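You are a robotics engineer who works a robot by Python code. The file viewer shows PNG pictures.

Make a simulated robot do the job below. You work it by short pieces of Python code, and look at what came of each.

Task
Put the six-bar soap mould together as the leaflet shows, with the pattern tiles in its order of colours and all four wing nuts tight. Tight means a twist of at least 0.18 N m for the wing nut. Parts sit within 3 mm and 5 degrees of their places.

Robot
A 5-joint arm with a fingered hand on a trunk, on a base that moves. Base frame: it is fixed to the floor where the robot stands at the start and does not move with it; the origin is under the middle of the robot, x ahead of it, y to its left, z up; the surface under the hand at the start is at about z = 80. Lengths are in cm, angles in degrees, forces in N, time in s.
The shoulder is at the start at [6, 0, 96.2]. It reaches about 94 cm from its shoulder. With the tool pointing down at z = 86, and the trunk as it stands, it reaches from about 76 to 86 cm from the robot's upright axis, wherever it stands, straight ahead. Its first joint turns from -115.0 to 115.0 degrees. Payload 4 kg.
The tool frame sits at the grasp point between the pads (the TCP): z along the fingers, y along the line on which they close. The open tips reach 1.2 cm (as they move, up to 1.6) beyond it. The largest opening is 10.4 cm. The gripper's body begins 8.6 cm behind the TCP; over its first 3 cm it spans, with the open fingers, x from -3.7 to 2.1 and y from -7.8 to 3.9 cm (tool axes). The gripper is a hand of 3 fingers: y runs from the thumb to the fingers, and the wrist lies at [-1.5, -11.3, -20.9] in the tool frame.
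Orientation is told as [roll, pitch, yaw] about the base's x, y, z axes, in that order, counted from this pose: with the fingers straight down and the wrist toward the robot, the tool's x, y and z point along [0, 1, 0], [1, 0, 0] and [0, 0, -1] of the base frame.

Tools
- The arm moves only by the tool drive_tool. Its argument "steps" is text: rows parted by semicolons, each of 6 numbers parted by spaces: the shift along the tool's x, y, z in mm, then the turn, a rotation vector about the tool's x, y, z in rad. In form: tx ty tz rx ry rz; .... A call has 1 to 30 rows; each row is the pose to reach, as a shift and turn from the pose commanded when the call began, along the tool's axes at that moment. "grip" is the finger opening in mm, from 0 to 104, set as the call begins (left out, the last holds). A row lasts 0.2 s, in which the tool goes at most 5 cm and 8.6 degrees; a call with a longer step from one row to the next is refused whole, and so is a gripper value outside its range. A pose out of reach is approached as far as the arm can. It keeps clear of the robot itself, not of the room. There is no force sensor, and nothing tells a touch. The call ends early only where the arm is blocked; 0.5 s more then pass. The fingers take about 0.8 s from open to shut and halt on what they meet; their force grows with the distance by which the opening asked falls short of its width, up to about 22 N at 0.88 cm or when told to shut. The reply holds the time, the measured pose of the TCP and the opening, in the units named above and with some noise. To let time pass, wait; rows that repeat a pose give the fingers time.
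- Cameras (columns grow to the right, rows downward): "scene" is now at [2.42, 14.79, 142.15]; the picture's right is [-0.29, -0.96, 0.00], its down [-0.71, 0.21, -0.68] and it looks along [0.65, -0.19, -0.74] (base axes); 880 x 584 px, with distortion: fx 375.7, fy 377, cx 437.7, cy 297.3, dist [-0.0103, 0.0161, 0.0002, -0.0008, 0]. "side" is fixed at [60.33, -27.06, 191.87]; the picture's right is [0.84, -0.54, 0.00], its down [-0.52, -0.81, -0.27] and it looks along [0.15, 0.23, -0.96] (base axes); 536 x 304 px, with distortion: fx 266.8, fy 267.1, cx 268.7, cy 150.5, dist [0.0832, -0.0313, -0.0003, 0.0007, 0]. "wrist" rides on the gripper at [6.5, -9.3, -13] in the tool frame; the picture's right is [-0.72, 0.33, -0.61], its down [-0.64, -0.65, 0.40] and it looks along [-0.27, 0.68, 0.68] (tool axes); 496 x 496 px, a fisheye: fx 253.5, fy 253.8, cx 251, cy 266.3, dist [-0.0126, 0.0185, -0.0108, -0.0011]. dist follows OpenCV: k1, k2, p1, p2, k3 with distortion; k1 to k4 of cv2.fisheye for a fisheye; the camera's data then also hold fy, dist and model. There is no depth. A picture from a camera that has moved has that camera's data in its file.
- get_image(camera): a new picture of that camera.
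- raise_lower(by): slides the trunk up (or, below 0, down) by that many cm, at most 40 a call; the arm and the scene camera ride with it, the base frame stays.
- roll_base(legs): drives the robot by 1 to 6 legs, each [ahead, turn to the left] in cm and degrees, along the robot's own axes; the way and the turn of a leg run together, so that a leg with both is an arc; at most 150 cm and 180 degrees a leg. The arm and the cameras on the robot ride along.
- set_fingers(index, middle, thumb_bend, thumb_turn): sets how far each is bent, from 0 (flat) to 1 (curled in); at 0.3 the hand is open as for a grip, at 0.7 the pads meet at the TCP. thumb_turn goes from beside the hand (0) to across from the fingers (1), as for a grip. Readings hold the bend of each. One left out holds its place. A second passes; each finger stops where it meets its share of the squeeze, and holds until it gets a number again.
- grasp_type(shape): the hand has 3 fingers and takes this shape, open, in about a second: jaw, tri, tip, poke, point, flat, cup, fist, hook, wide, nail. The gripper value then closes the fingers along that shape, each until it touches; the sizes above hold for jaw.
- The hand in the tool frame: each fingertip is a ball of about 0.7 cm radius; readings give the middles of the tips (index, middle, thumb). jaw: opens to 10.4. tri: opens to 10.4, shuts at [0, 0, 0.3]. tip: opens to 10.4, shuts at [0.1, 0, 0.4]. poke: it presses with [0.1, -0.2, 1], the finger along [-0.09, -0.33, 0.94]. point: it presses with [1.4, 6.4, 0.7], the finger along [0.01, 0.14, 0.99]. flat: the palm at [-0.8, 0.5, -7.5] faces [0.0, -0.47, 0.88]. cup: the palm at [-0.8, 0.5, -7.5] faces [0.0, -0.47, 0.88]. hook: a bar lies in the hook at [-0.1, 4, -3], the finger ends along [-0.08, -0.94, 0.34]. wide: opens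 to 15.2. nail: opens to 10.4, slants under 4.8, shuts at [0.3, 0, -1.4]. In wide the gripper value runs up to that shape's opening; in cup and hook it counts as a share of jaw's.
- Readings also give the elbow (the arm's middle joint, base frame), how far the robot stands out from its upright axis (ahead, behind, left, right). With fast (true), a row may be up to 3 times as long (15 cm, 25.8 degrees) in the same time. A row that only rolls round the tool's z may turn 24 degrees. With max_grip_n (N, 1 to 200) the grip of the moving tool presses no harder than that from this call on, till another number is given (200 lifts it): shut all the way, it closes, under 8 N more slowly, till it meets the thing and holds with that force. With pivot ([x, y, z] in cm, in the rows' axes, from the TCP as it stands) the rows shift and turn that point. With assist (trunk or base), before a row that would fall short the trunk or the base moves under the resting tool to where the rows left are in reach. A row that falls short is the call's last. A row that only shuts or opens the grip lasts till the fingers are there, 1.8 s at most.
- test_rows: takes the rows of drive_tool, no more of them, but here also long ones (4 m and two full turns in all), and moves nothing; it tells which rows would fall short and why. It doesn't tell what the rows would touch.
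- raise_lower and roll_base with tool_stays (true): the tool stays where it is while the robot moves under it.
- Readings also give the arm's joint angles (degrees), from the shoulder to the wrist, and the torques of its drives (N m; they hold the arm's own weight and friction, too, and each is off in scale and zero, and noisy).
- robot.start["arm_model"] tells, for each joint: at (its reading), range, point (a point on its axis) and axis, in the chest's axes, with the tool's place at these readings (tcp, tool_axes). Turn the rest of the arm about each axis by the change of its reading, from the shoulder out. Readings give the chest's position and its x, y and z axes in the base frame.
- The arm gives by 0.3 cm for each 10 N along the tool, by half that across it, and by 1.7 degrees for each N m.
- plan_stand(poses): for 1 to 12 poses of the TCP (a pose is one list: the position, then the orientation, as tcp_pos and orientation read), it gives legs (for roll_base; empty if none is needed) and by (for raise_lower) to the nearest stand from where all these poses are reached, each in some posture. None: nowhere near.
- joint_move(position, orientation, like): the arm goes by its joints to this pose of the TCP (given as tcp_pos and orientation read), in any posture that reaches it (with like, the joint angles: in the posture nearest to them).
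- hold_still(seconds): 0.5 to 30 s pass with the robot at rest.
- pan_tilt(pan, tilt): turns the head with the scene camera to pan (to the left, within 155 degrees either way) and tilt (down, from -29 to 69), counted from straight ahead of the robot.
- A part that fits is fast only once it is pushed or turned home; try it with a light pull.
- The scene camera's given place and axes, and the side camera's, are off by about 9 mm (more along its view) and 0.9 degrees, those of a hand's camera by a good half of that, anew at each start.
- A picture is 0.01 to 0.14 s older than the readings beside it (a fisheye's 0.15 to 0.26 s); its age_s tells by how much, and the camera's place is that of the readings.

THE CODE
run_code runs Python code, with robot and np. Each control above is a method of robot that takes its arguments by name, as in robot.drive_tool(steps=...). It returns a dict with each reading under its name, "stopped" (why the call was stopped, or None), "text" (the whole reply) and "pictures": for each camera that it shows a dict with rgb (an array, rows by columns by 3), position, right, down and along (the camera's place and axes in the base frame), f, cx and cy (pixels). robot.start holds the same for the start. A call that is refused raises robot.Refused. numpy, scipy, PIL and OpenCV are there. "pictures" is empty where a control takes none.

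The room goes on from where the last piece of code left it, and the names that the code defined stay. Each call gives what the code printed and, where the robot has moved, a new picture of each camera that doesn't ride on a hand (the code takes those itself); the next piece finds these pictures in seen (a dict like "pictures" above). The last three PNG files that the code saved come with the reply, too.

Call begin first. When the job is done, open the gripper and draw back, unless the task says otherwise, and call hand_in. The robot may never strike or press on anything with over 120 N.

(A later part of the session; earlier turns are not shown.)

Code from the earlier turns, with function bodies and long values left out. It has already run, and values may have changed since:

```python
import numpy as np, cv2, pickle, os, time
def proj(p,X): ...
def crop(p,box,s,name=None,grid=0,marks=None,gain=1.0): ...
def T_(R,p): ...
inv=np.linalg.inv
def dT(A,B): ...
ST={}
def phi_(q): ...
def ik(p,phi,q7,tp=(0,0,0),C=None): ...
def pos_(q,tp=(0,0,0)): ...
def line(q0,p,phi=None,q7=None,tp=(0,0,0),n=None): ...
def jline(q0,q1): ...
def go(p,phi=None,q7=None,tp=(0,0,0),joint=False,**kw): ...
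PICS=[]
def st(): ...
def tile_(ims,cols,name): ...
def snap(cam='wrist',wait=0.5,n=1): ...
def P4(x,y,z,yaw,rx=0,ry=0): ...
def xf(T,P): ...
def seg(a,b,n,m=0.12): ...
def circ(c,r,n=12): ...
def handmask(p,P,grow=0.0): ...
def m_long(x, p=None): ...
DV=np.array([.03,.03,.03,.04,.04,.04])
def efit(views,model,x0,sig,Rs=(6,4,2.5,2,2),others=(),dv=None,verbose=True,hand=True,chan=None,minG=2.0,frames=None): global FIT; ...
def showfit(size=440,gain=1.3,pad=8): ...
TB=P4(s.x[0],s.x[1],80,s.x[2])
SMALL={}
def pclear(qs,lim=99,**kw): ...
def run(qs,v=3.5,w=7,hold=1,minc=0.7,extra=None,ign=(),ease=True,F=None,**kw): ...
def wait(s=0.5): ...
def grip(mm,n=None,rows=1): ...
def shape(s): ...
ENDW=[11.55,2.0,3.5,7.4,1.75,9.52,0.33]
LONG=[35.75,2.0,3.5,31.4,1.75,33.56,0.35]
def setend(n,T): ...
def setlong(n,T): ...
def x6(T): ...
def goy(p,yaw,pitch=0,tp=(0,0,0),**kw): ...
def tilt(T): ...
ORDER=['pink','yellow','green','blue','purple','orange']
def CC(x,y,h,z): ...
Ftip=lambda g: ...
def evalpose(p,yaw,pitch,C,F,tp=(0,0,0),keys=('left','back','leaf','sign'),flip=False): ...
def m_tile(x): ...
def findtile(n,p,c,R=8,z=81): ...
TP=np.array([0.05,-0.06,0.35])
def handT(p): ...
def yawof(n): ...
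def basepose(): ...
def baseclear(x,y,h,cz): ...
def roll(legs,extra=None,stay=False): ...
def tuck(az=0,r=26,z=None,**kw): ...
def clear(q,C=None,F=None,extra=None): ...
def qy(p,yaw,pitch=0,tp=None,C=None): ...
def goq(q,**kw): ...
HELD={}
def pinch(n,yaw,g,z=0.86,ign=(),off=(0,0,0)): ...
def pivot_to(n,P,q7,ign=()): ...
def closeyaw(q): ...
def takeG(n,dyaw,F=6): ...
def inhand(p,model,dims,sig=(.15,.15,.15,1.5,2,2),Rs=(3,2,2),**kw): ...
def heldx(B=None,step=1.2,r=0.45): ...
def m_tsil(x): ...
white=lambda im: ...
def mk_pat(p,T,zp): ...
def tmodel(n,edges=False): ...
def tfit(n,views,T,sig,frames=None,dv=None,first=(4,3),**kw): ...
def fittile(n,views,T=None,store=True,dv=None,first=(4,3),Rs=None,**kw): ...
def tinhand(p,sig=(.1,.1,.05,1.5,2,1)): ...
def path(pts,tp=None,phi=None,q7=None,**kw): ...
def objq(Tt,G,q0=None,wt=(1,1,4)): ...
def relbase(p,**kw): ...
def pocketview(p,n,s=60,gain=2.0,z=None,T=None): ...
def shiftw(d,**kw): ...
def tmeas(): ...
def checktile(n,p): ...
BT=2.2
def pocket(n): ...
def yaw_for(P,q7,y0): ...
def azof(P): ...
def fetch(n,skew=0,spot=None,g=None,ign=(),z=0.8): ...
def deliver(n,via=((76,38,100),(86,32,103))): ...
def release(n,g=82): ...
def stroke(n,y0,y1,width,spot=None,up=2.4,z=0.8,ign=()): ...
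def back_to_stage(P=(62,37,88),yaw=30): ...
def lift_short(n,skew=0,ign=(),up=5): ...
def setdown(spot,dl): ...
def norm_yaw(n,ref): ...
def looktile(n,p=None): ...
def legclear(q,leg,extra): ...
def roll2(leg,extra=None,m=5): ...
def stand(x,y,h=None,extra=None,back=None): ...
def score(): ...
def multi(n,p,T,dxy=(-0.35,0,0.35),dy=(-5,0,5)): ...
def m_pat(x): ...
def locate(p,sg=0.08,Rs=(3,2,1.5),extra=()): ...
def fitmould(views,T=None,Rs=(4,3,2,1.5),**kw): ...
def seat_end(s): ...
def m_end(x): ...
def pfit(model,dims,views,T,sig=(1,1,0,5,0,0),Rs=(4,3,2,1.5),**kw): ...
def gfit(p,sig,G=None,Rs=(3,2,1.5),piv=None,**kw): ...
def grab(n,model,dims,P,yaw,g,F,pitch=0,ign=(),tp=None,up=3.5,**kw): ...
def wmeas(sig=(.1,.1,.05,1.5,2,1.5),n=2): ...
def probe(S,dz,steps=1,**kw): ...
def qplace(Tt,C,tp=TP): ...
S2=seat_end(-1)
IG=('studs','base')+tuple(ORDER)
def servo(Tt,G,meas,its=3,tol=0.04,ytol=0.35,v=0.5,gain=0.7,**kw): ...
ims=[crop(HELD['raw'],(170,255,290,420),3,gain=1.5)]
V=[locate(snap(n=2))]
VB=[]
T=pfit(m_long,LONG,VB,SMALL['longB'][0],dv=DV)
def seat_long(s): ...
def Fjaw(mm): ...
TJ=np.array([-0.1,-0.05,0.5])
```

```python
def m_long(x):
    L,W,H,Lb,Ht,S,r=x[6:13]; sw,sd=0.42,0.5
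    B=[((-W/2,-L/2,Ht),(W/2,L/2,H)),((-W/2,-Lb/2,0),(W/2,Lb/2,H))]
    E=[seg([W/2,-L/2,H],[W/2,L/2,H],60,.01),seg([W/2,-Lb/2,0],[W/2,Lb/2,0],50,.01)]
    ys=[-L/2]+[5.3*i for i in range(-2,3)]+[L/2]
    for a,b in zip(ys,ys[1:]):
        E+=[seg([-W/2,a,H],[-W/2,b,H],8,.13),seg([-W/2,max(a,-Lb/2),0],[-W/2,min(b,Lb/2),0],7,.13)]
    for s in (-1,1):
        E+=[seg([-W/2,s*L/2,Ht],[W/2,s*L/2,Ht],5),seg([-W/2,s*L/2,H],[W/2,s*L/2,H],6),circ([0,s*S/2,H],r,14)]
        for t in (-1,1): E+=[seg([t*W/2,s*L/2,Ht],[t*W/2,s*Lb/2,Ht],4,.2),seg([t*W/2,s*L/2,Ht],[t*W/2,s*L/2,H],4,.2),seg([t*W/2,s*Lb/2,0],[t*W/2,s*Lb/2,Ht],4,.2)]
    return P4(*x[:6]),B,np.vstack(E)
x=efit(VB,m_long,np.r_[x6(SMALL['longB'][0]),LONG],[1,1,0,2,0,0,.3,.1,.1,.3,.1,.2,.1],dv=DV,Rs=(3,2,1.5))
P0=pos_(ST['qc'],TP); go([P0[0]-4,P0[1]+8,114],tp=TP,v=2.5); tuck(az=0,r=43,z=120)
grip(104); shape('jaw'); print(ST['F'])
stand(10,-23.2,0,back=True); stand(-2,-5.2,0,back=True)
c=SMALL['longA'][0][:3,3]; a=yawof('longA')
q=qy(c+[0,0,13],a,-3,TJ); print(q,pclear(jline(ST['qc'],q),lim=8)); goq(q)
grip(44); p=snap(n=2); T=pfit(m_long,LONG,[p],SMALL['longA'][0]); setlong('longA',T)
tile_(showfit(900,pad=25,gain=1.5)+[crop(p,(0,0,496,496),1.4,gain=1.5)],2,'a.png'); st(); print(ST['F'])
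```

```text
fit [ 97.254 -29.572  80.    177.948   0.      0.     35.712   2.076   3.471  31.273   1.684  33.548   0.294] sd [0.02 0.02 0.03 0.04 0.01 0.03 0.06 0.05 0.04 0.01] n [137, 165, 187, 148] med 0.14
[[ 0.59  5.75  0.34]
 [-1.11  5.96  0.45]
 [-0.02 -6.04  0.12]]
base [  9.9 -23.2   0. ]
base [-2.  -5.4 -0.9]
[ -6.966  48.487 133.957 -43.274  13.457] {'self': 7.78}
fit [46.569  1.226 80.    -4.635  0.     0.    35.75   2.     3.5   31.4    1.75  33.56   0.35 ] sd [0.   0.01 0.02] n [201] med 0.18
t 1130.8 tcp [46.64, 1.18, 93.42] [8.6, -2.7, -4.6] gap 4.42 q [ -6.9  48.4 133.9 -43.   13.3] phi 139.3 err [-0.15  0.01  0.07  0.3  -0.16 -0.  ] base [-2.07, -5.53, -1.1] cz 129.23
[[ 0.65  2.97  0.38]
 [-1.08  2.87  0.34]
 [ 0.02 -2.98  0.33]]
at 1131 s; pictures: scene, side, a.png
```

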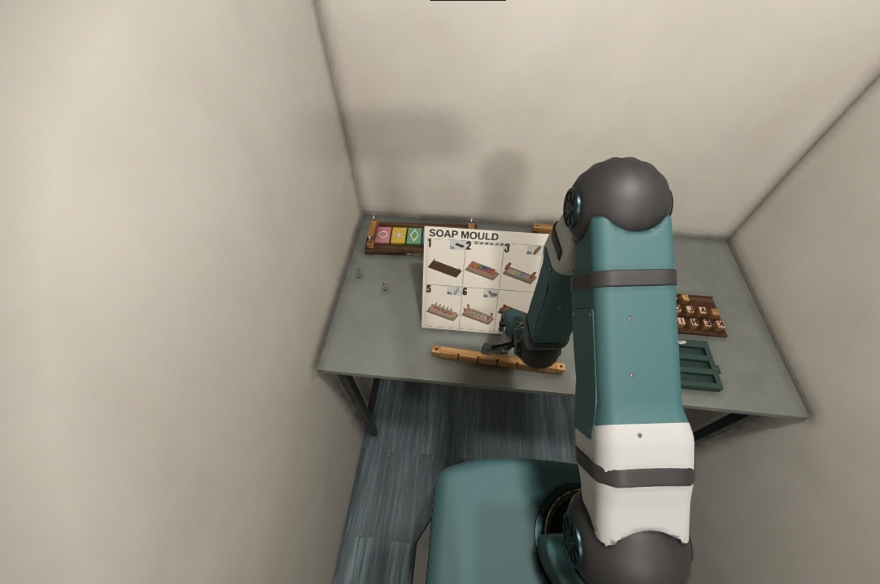

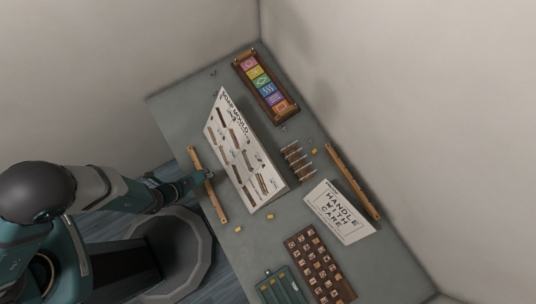

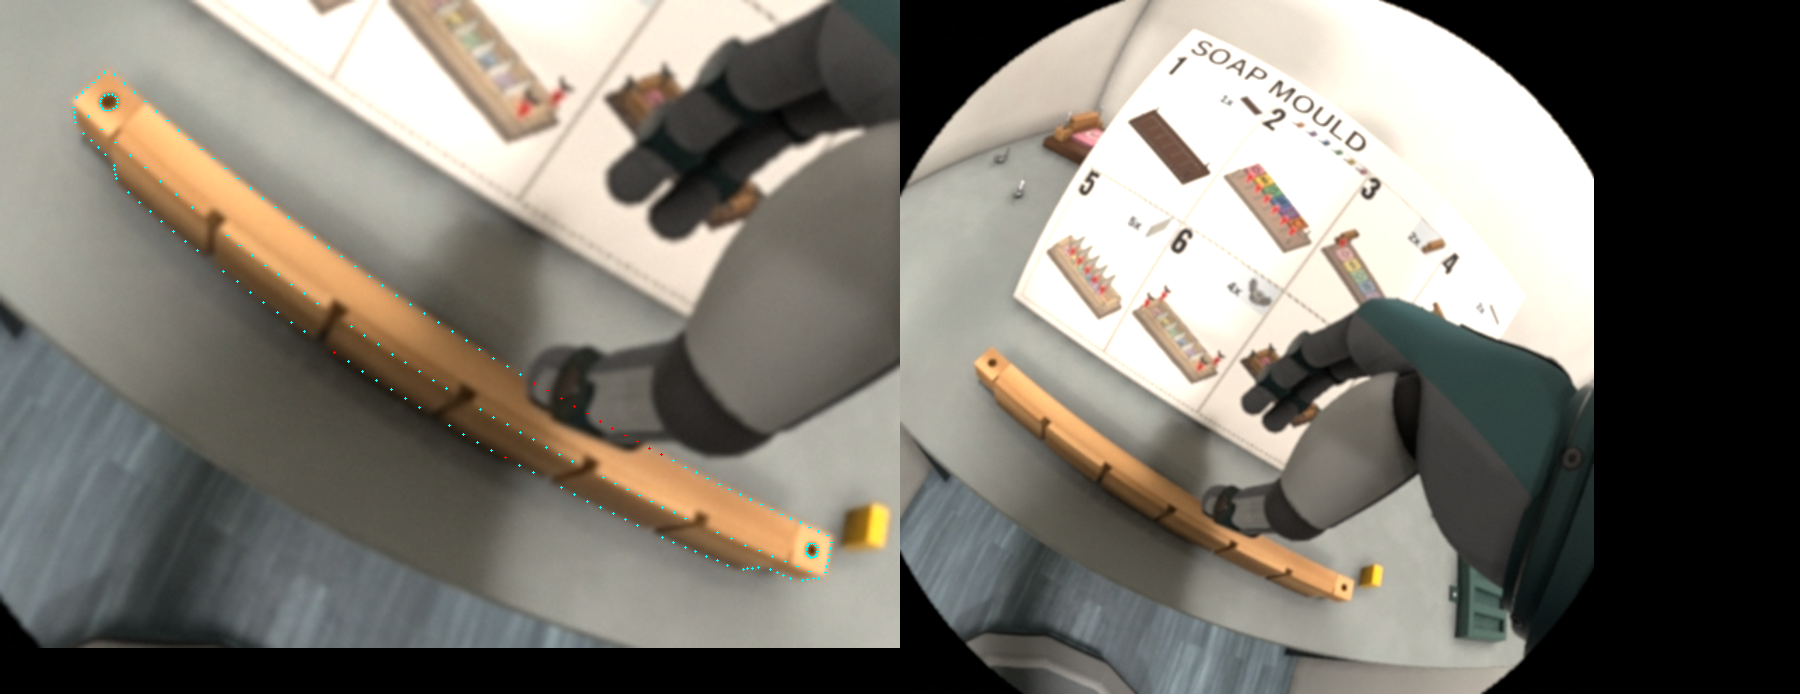

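```python
LONG=[35.72,2.03,3.5,31.35,1.72,33.53,0.31]
TJ=np.array([0,-0.05,0.38])
c=SMALL['longA'][0][:3,3].copy(); a=yawof('longA')
grab('longA',m_long,LONG,c+[0,0,2.3],a,32,22,pitch=-3,tp=TJ); ims=showfit(800,pad=15,gain=1.6)
LS=np.array([.1,.1,.1,2,2,3])
shiftw([0,0,0.8],v=0.2); shiftw([0,0,2.2],v=0.5); p=snap(n=2); HELD['G']=gfit(p,LS,Rs=(6,4,2,1.5))
tile_(ims+showfit(800,pad=15,gain=1.6),2,'a.png'); st()
```

```text
approach err [ 0.04 -0.04  0.09]
tips [ 0.64  1.55  0.43 -1.07  1.61  0.35 -0.01 -1.33  0.28] 1.52
fit [46.634  1.205 80.    -4.273  0.     0.    35.72   2.03   3.5   31.35   1.72  33.53   0.31 ] sd [0.01 0.01 0.03] n [119] med 0.17
pivot in part [-0.074 -0.038  2.26 ]
fit [ 0.011 -0.005 -0.054  0.272 -0.37   0.083] sd [0.03 0.05 0.05 0.16 0.25 0.21] n [120] med 0.14
t 1143.5 tcp [46.73, 1.12, 85.68] [8.6, -2.8, -4.7] gap 1.52 q [ -6.8  63.2 125.8 -49.6  13.2] phi 139.4 err [-0.02  0.09  0.09  0.2  -0.    0.04] base [-2.07, -5.53, -1.1] cz 129.23
at 1144 s; pictures: scene, side, a.png
```

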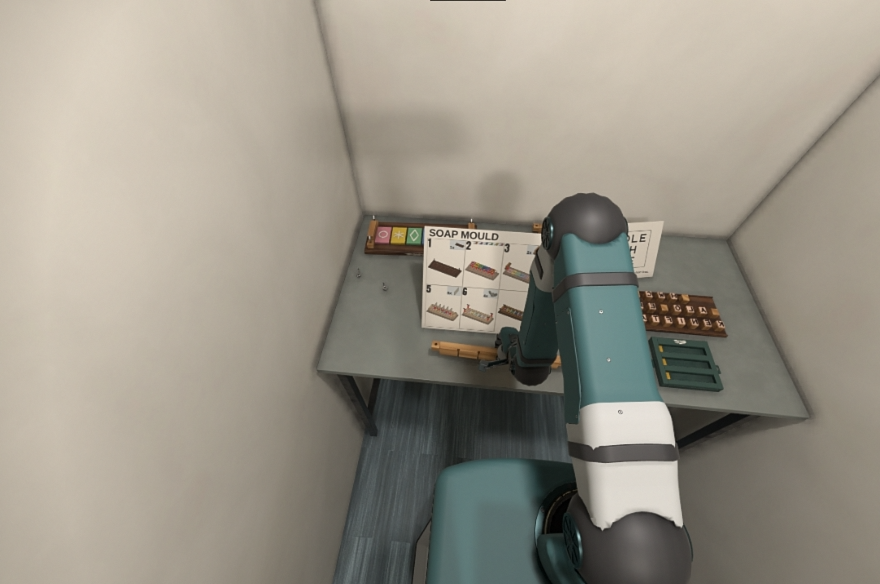

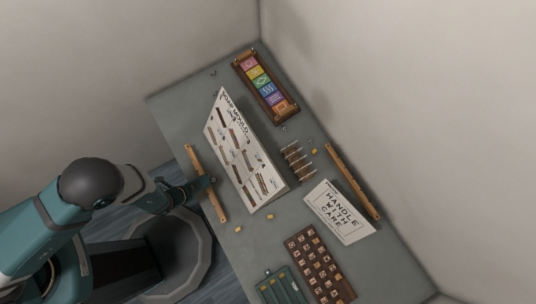

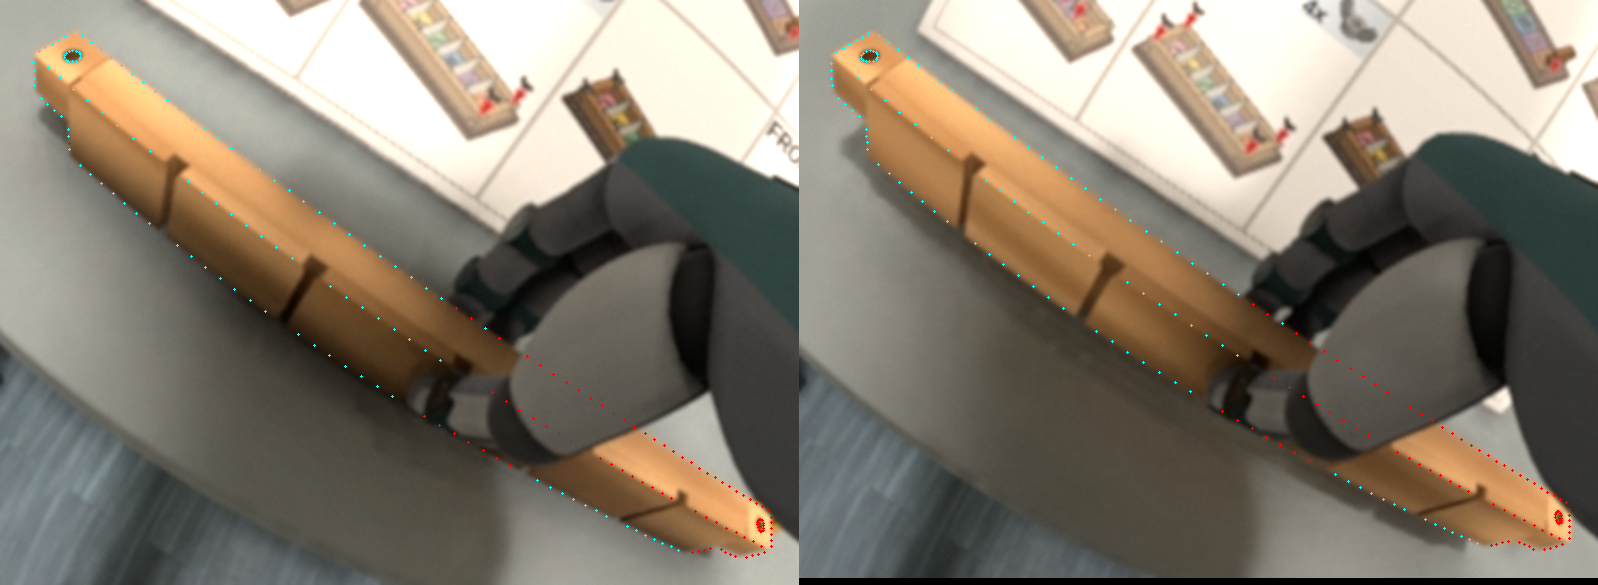

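```python
crop(p,(196,246,496,496),4,'a.png',grid=20,gain=1.8)
```

```text
at 1144 s; pictures: a.png
```

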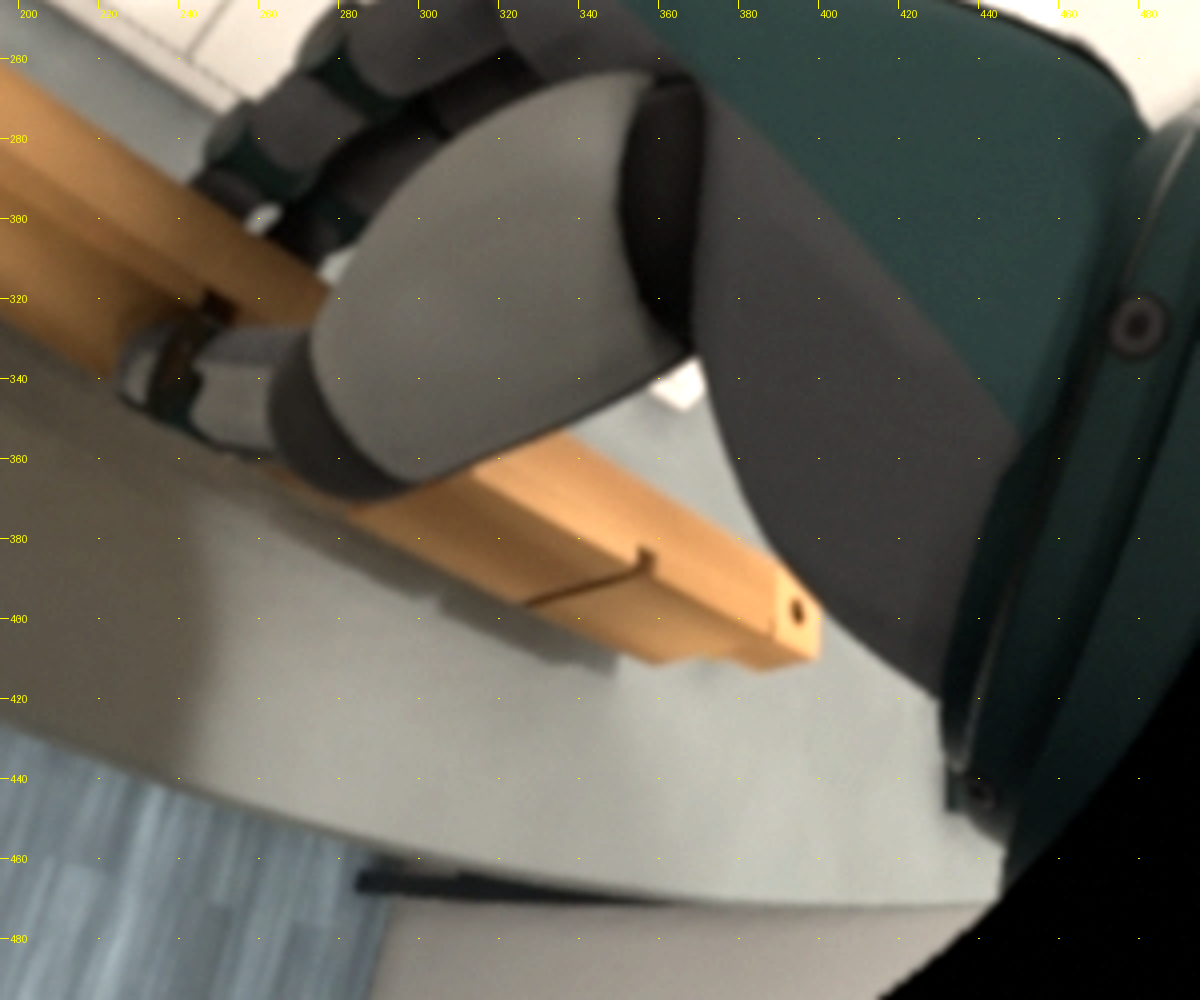

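```python
if '_handmask' not in globals(): _handmask=handmask
HM={'m':None}
def setmask(poly,grow=2):
    m=np.zeros((496,496),np.uint8); cv2.fillPoly(m,[np.array(poly,np.int32)],1); HM['m']=cv2.dilate(m,np.ones((2*grow+1,2*grow+1)))>0
def handmask(p,P,grow=0.0):
    if p['cam']=='wrist' and HM['m'] is not None:
        uv=np.clip(np.round(proj(p,P)).astype(int),0,495); return HM['m'][uv[:,1],uv[:,0]]
    return _handmask(p,P,grow)
POLY_J=[(241,291),(246,280),(256,270),(269,262),(272,252),(281,245),(310,230),(335,212),(360,215),(440,245),(470,258),(496,270),(496,496),(446,470),(446,457),(432,448),(430,420),(400,398),(385,378),(376,355),(369,335),(336,353),(296,369),(284,371),(265,362),(248,358),(226,346),(225,335),(232,326),(258,327),(272,326),(277,316),(258,303)]
setmask(POLY_J)
G=gfit(p,LS,Rs=(3,2,1.5)); HELD['G']=G; tile_(showfit(1000,pad=15,gain=1.6),1,'a.png')
ex=heldx(HELD['B'],step=1.5,r=0.9); P=pos_(ST['qc'],TP)
go([P[0]-1,P[1],118],tp=TP,extra=ex,v=2); tuck(az=0,r=44,z=120,extra=ex,v=2,w=4)
print(pclear([ST['qc']],lim=12,extra=ex))
stand(28.5,10.3,0,extra=ex)
p=snap(n=2); HELD['G']=gfit(p,LS,Rs=(5,3,2,1.5))
SF=seat_long(1); Tt=SF@P4(0,0,6,0); q,e=objq(Tt,HELD['G']); print(q,e,pclear([q],lim=6,extra=ex)); st()
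```

```text
fit [-0.007 -0.007 -0.011  0.23  -0.524  0.159] sd [0.01 0.05 0.01 0.1  0.13 0.16] n [171] med 0.15
{'self': 8.04}
base [27.9 10.3 -0.3]
fit [ 0.152 -0.034 -0.042 -0.618  0.223 -1.155] sd [0.02 0.07 0.02 0.15 0.2  0.31] n [111] med 0.50
[-12.931  63.031  90.756 -13.24   13.384] [0.162 0.031 0.008] {'left': 4.8, 'back': 1.51, 'base': 5.88, 'studs': 1.64, 'purple': 5.58, 'orange': 5.65, 'yellow': 5.39, 'blue': 5.51, 'green': 5.45, 'pink': 5.34, 'endB': 2.55, 'endA': 2.92}
t 1160.0 tcp [75.22, -5.0, 119.91] [8.5, -2.8, -33.9] gap 1.39 q [ 23.1   0.4 136.4   2.4  13.2] phi 139.2 err [ 0.08  0.07  0.08  0.14 -0.07 -0.01] base [27.82, 10.72, -0.2] cz 129.13
at 1160 s; pictures: scene, side, a.png
```

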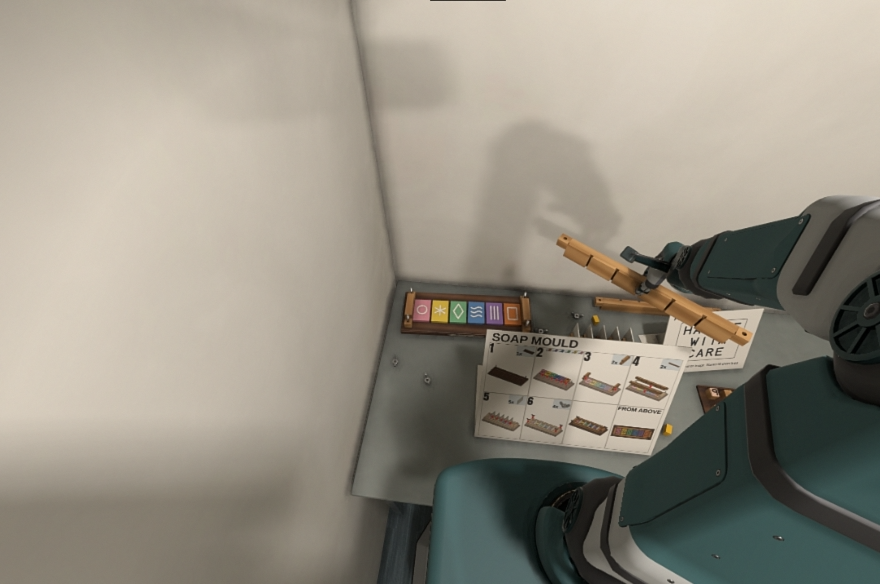

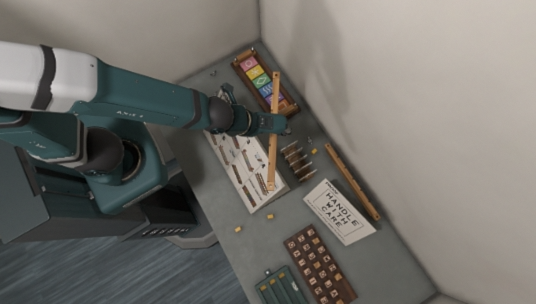

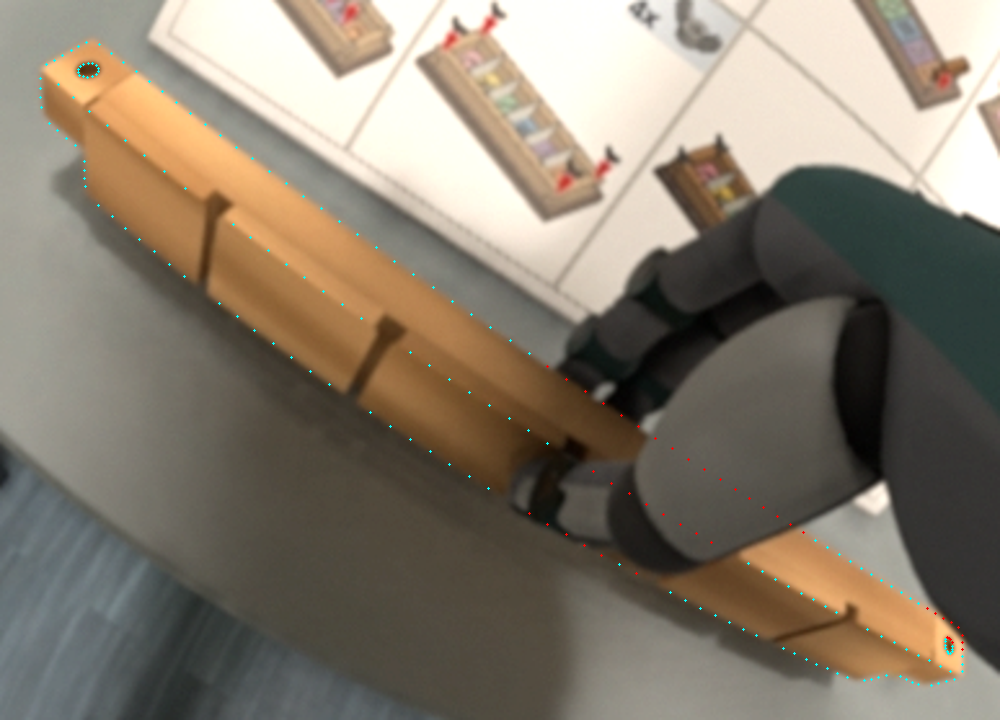

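```python
ims=showfit(800,pad=15,gain=1.2)
Tt=SF@P4(-0.5,0,7,0); q,e=objq(Tt,HELD['G'])
q1=ik(Tt[:3,3]+[-10,-3,26],phi_(q),q[4],HELD['G'][:3,3]); print(pclear(jline(ST['qc'],q1),lim=8,extra=ex)); goq(q1,v=2,w=4,extra=ex)
qs=line(ST['qc'],Tt[:3,3],phi_(q),q[4],HELD['G'][:3,3]); print(pclear(qs,lim=5,extra=ex)); run(qs,v=1.5,extra=ex)
def lmeas(n=2,Rs=(3,2,1.5),sig=(.2,.1,.2,2,2,3)):
    p=snap(n=n); G=gfit(p,np.array(sig),G=HELD['G'],Rs=Rs,verbose=False); HELD['med']=np.median(np.abs(FIT['es'][0])); HELD['ims']=showfit(900,pad=25,gain=1.6); HELD['G']=G; HELD['raw']=p
    r=locate(p); HELD['last']=r; return handT(r),G
Th,G=lmeas(Rs=(6,4,3,2,1.5)); print(x6(inv(SF)@Th@G),dT(handT(HELD['raw']),Th),HELD['med'],x6(inv(HELD['G0'])@G))
tile_(ims+HELD['ims'],2,'a.png'); st()
```

```text
{'left': 7.98}
{'left': 4.82, 'back': 1.97, 'studs': 2.5, 'endB': 3.48, 'endA': 3.76}
[-0.577 -0.021  6.356  0.747  1.018  1.007] [-0.133  0.008 -0.009 -0.01   0.026 -0.05 ] 0.5383113735738398 [ 0.138 -0.024 -0.557  0.298  0.912 -0.305]
t 1169.1 tcp [94.84, 26.47, 91.82] [8.5, -1.5, 1.6] gap 1.29 q [-13.   61.4  92.6 -13.3  13.7] phi 140.7 err [ 0.1  -0.05  0.08  0.09 -0.04  0.35] base [27.82, 10.72, -0.2] cz 129.13
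at 1169 s; pictures: scene, side, a.png
```

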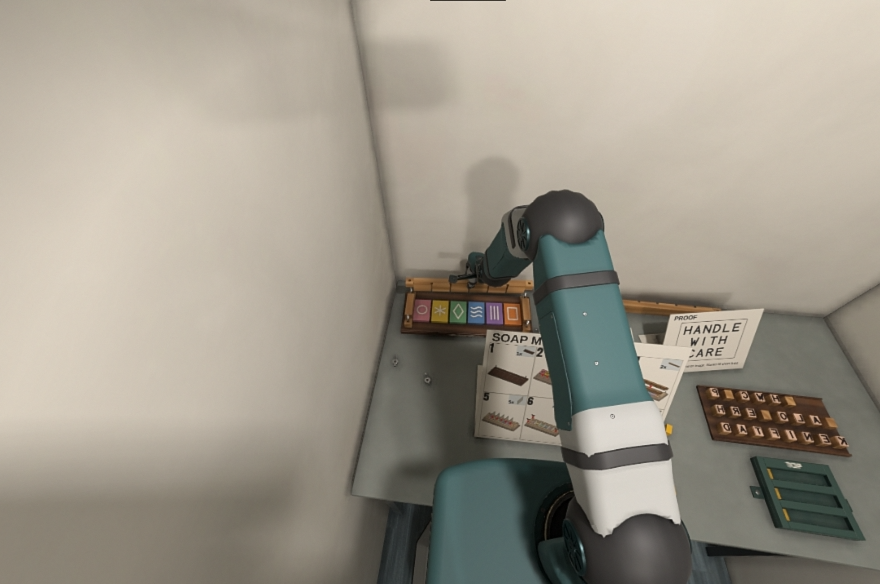

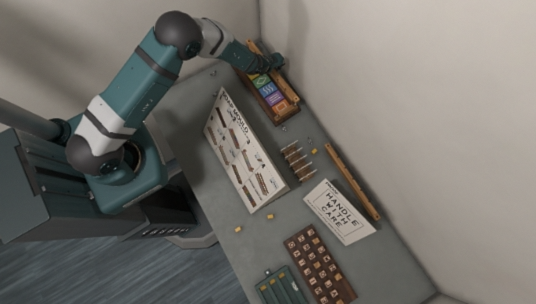

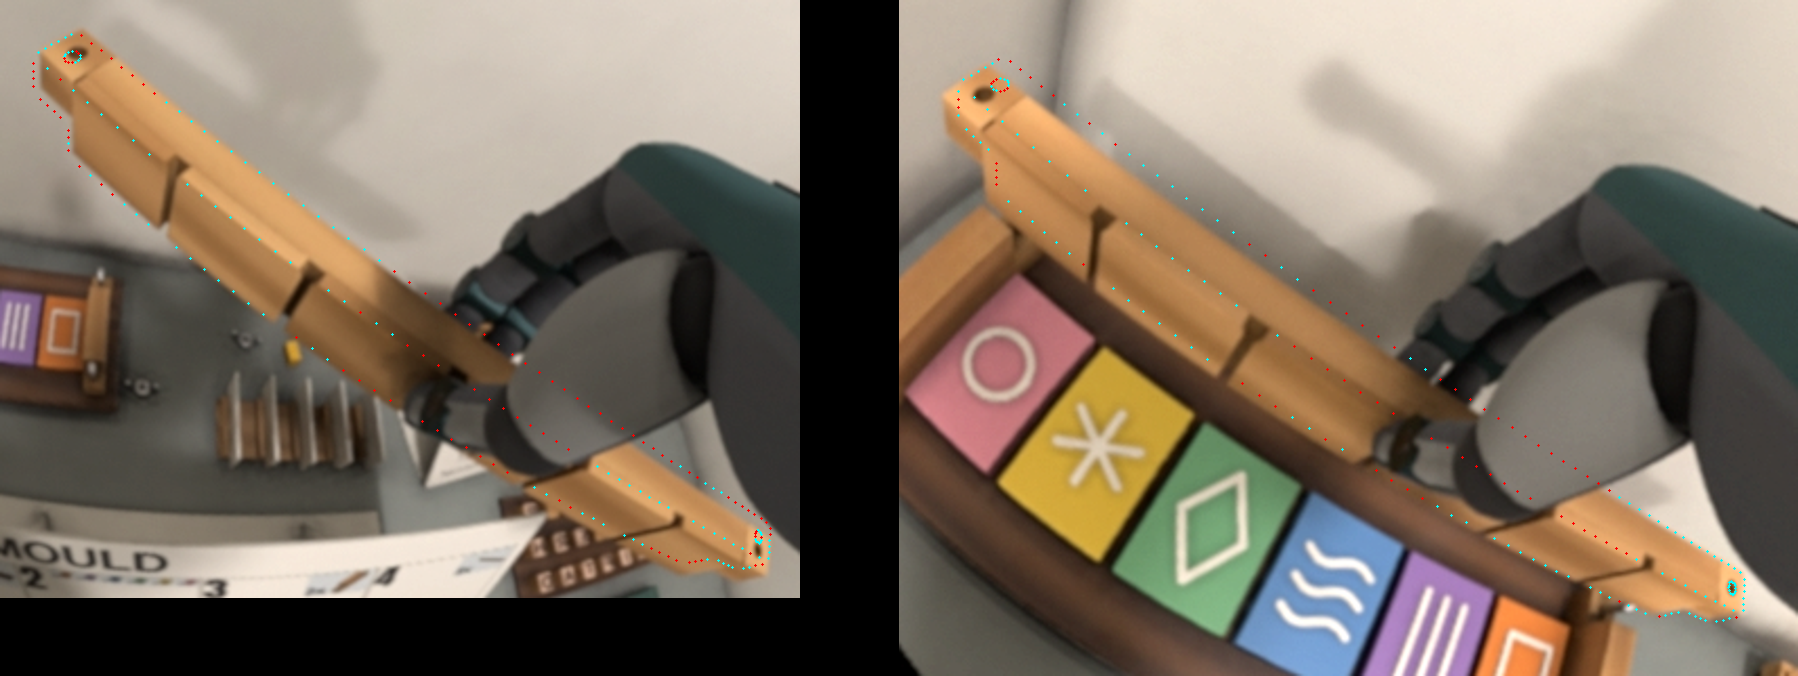

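```python
def lfit(p,G0,dzs=(0,-.3,-.6,-.9,-1.2),rxs=(-2,0,2),rys=(-8,0,8)):
    best=None; Pv=T_(np.eye(3),HELD['piv'])
    for dz in dzs:
        for rx in rxs:
            for ry in rys:
                G=gfit(p,np.array([.3,.3,.4,3,3,6]),G=G0@Pv@P4(0,0,dz,0,rx,ry)@inv(Pv),Rs=(5,3,2),verbose=False); s=score()
                if best is None or s>best[0]: best=(s,G)
    G=gfit(p,np.array([.3,.3,.4,3,3,6]),G=best[1],Rs=(2,1.5),verbose=False); return G,score()
ims=[]
for pp in (PICS[-2],PICS[-1]):
    G,s=lfit(pp,HELD['G0']); Pv=T_(np.eye(3),HELD['piv']); print(pp['t'],x6(inv(Pv)@inv(HELD['G0'])@G@Pv).round(2),s,np.median(np.abs(FIT['es'][0]))); print(pp['F'].ravel()); print(xf(inv(G),pp['F'])); ims+=showfit(850,pad=25,gain=1.4)
tile_(ims,2,'a.png'); print(xf(inv(HELD['G0']),HELD['p']['F']))
```

```text
1160.0 [ 0.06  0.09 -0.24 -2.08  0.52 -0.55] 131.2162175983182 0.20900530876435286
[ 0.52  1.35  0.47 -1.18  1.43  0.27  0.14 -1.52  0.33]
[[ 1.251  0.439  2.535]
 [ 1.383 -1.269  2.499]
 [-1.607 -0.04   2.507]]
1169.1 [-0.18 -0.17 -0.55  1.73  1.19 -2.41] 134.8182418936774 0.17221866881981218
[ 0.51  1.18  0.31 -1.08  1.45  0.3  -0.04 -1.02  0.18]
[[ 1.378  0.587  2.94 ]
 [ 1.59  -1.001  2.752]
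 [-0.842  0.108  2.981]]
[[ 1.527  0.59   2.384]
 [ 1.583 -1.113  2.213]
 [-1.357 -0.053  2.294]]
at 1169 s; pictures: a.png
```

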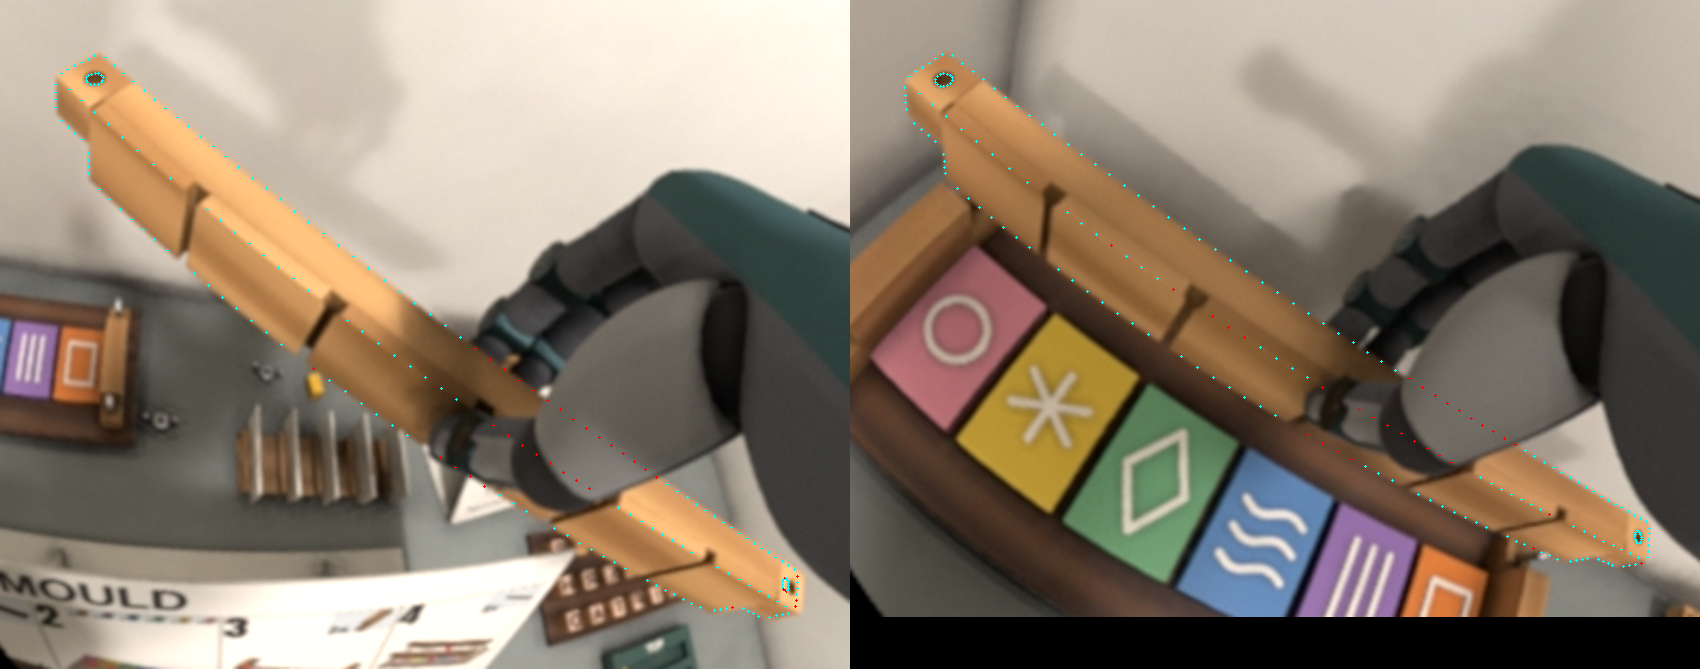

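```python
HELD['G']=G; Th=handT(HELD['last']); print(x6(inv(SF)@Th@G))
Tt=TB@P4(2.2,0.8,BT+3.52+1.2,0); q,e=objq(Tt,G); ex=heldx(HELD['B'],step=1.5,r=0.9)
IG=('studs','base','endA','endB')+tuple(ORDER)
qs=line(ST['qc'],Tt[:3,3]+[0,0,0.6],phi_(q),q[4],G[:3,3]); qs+=line(qs[-1],Tt[:3,3]-[0,0,1.3],phi_(q),q[4],G[:3,3])[1:]
run(qs,v=0.6,ign=IG); p1=snap(wait=0)
shiftw([0,0,-0.75],v=0.25,ign=IG,max_grip_n=6); p2=snap(wait=0)
grip(36,rows=3); HM['m']=None; p3=snap(n=2); st()
tile_([crop(pp,(20,130,440,450),1.5,gain=1.4) for pp in (p1,p2,p3)],3,'a.png')
```

```text
[-0.799 -0.115  6.376  2.176  1.33  -1.096]
t 1174.4 tcp [93.26, 27.03, 87.99] [10.4, 0.6, -0.2] gap 3.57 q [-13.7  65.8  91.6 -15.   17.2] phi 142.4 err [-0.06  0.04  0.04  0.21 -0.14 -0.03] base [27.82, 10.72, -0.2] cz 129.13
at 1174 s; pictures: scene, side, a.png
```

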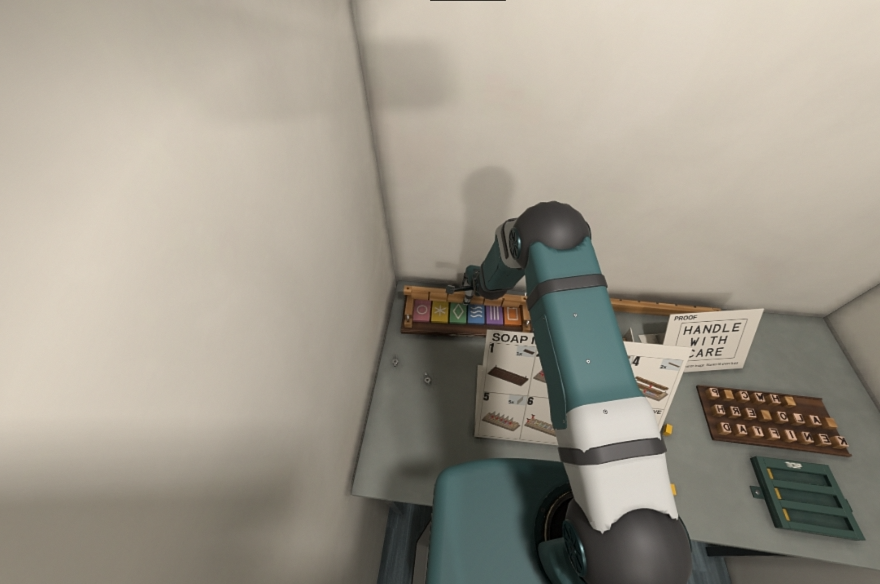

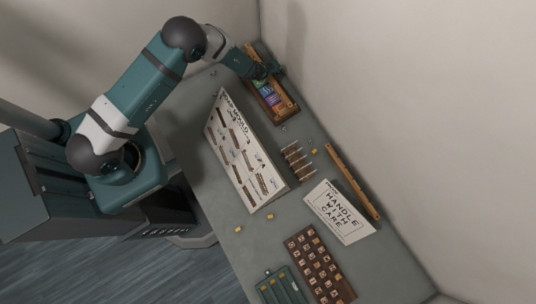

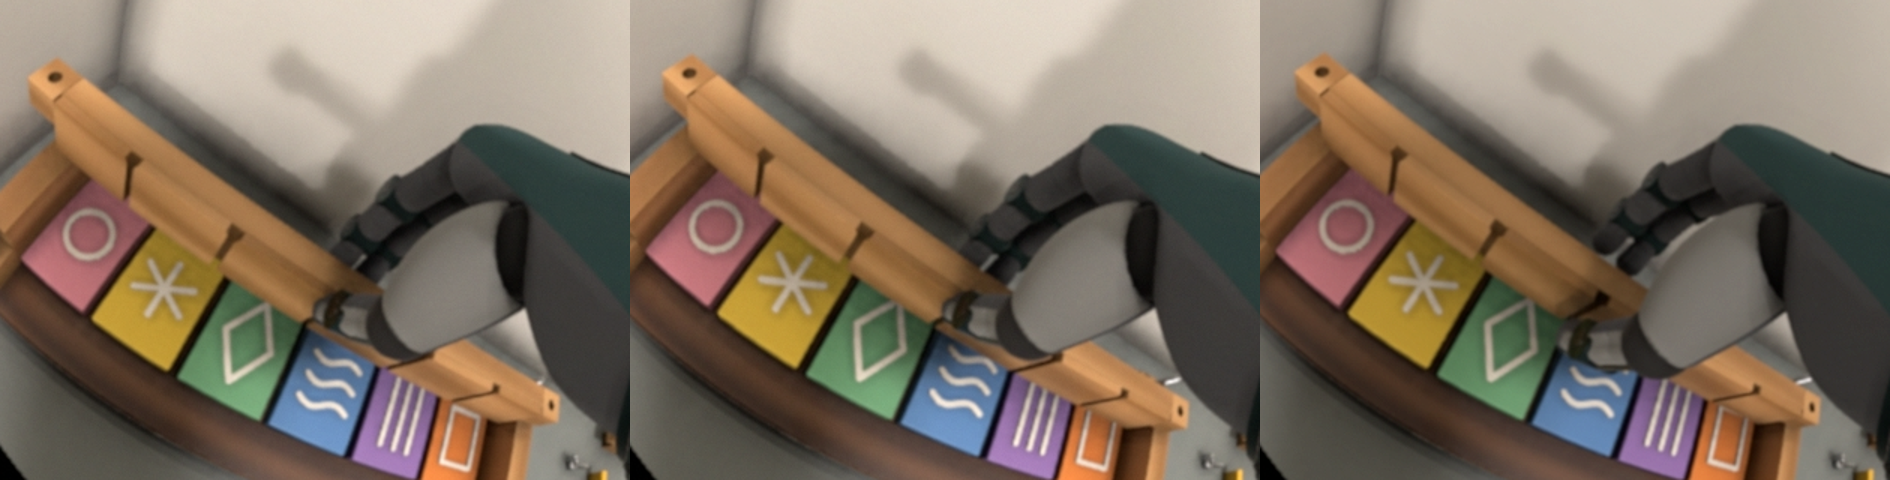

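```python
T0=TB@P4(2.2,0.8,BT+3.52-0.9,0,3,0); HELD.clear(); setlong('longA',T0)
shiftw([0,0,3.5],v=0.8,ign=('longA',)); p=snap(n=2); r=locate(p); print(dT(handT(p),handT(r)))
best=None
for dx in (-.4,0,.4):
    for ya in (-2,0,2):
        T=pfit(m_long,LONG,[r],T0@P4(dx,0,0,ya),sig=(.5,.5,.3,3,1,2),verbose=False); s=score()
        if best is None or s>best[0]: best=(s,T)
T=pfit(m_long,LONG,[r],best[1],sig=(.5,.5,.3,3,1,2),Rs=(2,1.5)); setlong('longA',T); print(x6(inv(TB)@T))
tile_(showfit(1000,pad=25,gain=1.5),1,'a.png')
```

```text
[-0.084 -0.026 -0.034 -0.008  0.043  0.024]
fit [93.295 27.161 84.864  0.674  3.042  0.46  35.72   2.03   3.5   31.35   1.72  33.53   0.31 ] sd [0.01 0.06 0.04 0.12 0.25 0.26] n [139] med 0.19
[ 2.492  0.78   4.864 -1.069  3.042  0.46 ]
at 1177 s; pictures: scene, side, a.png
```

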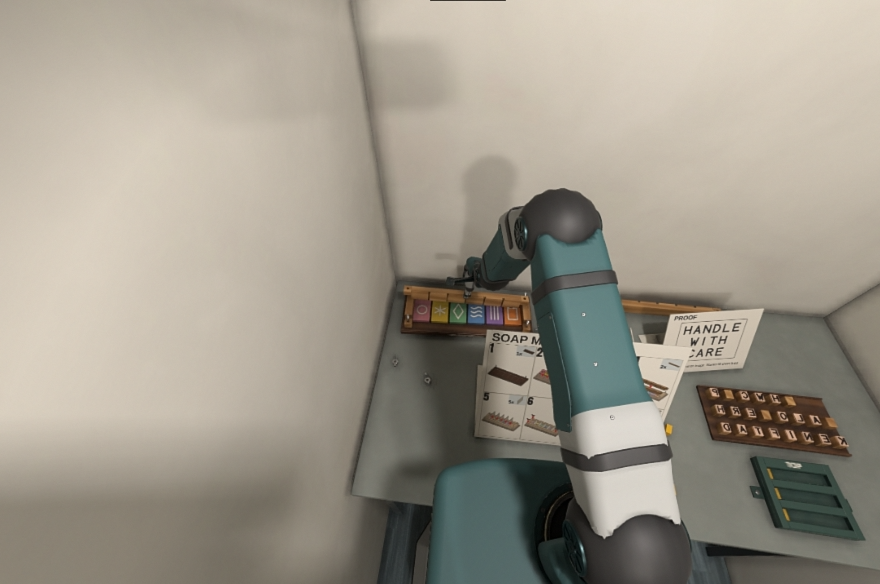

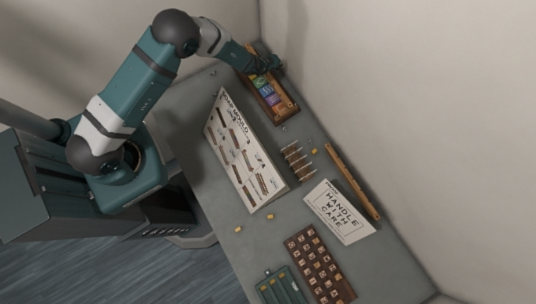

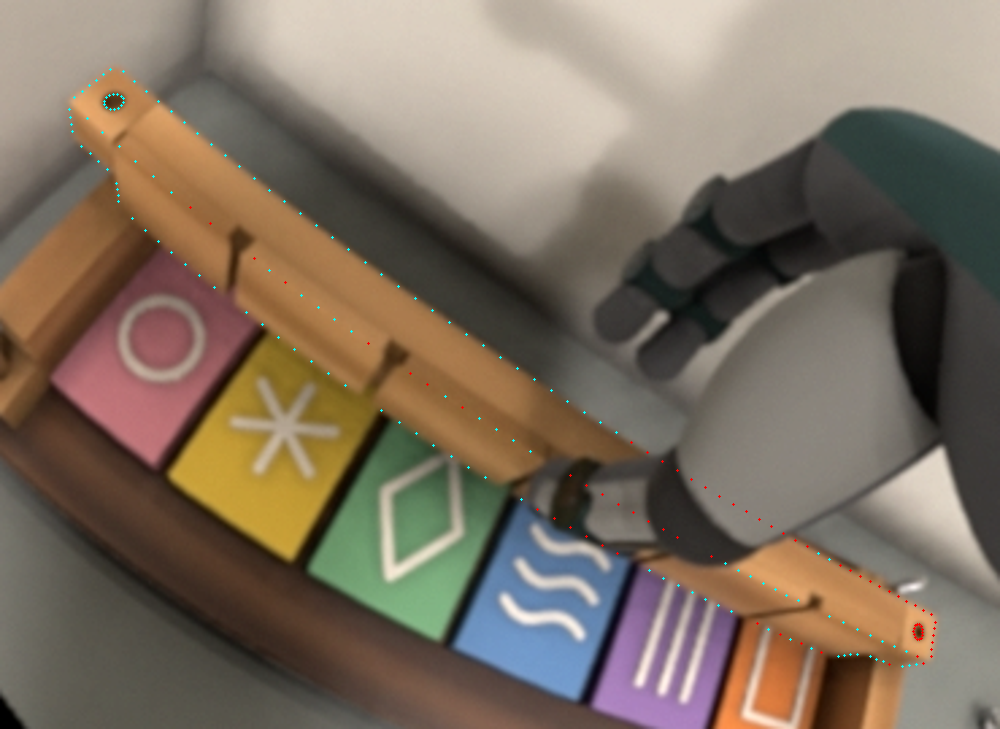

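```python
def grab(n,model,dims,P,yaw,g,F,pitch=0,ign=(),tp=None,up=3.5,sig=(1,1,0,5,0,0),**kw):
    tp=TP if tp is None else tp
    grip(g); goy(P+[0,0,up],yaw,pitch,tp,ign=(n,)+ign); goy(P+[0,0,1.0],yaw,pitch,tp,v=0.8,ign=(n,)+ign)
    p=snap(); d=P+[0,0,1.0]-xf(handT(p),tp)[0]; print('approach err',d.round(2)); shiftw(d*0.6+[0,0,-1.0],ign=(n,)+ign,v=0.4)
    grip(0,3); wait(0.5); grip(0,F); wait(0.5); p=snap(n=2); print('tips',ST['F'].ravel(),ST['r']['finger_gap'])
    T=pfit(model,dims,[p],SMALL[n][0],sig=sig,**kw); G=inv(handT(p))@T
    HELD.update(n=n,G=G,G0=G,B=SMALL[n][1],model=(model,dims),piv=xf(inv(G),tp)[0],p=p); del SMALL[n]; print('pivot in part',HELD['piv'])
def rel():
    Pv=T_(np.eye(3),HELD['piv']); return x6(inv(Pv)@inv(HELD['G0'])@HELD['G']@Pv).round(2)
P=xf(SMALL['longA'][0],[-0.2,0.95,1.95])[0]
setmask(POLY_J,3)
grab('longA',m_long,LONG,P,-1.2,34,14,pitch=-2,tp=TJ,up=3,ign=('endA','endB'),sig=(.5,.3,.1,3,.5,2),Rs=(8,6,4,3,2,1.5)); ims=showfit(850,pad=20,gain=1.5)
shiftw([0,0,1.0],v=0.2,ign=IG)
for i in range(4):
    Th,G=lmeas(Rs=(6,4,3,2,1.5),n=1); print(rel(),round(HELD['med'],2),x6(inv(SF)@Th@G).round(2),ST['F'].ravel())
tile_(ims+HELD['ims'],2,'a.png')
```

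```text
approach err [-0.09  0.05  0.08]
tips [ 0.64  1.48  0.22 -1.16  1.52  0.44  0.   -1.48  0.32] 1.69
fit [93.095 27.182 84.879  1.034  3.159  0.568 35.72   2.03   3.5   31.35   1.72  33.53   0.31 ] sd [0.01 0.05 0.02 0.11 0.15 0.22] n [146] med 0.19
pivot in part [-0.006  1.035  1.908]
[ 0.    0.01 -0.   -0.95  1.76 -0.1 ] 0.17 [-2.42  0.8   3.74 -1.7   4.94  0.43] [ 0.64  1.48  0.22 -1.16  1.52  0.44  0.   -1.48  0.32]
[ 0.    0.   -0.   -0.92  1.78 -0.09] 0.15 [-2.42  0.79  3.74 -1.67  4.97  0.44] [ 0.64  1.48  0.22 -1.16  1.52  0.44  0.   -1.48  0.32]
[ 0.01  0.   -0.   -0.93  1.78 -0.06] 0.17 [-2.42  0.79  3.73 -1.68  4.96  0.47] [ 0.64  1.48  0.22 -1.16  1.52  0.44  0.   -1.48  0.32]
[ 0.    0.   -0.   -0.92  1.78 -0.03] 0.16 [-2.42  0.79  3.73 -1.69  4.96  0.5 ] [ 0.64  1.48  0.22 -1.16  1.52  0.44  0.   -1.48  0.32]
at 1188 s; pictures: scene, side, a.png
```

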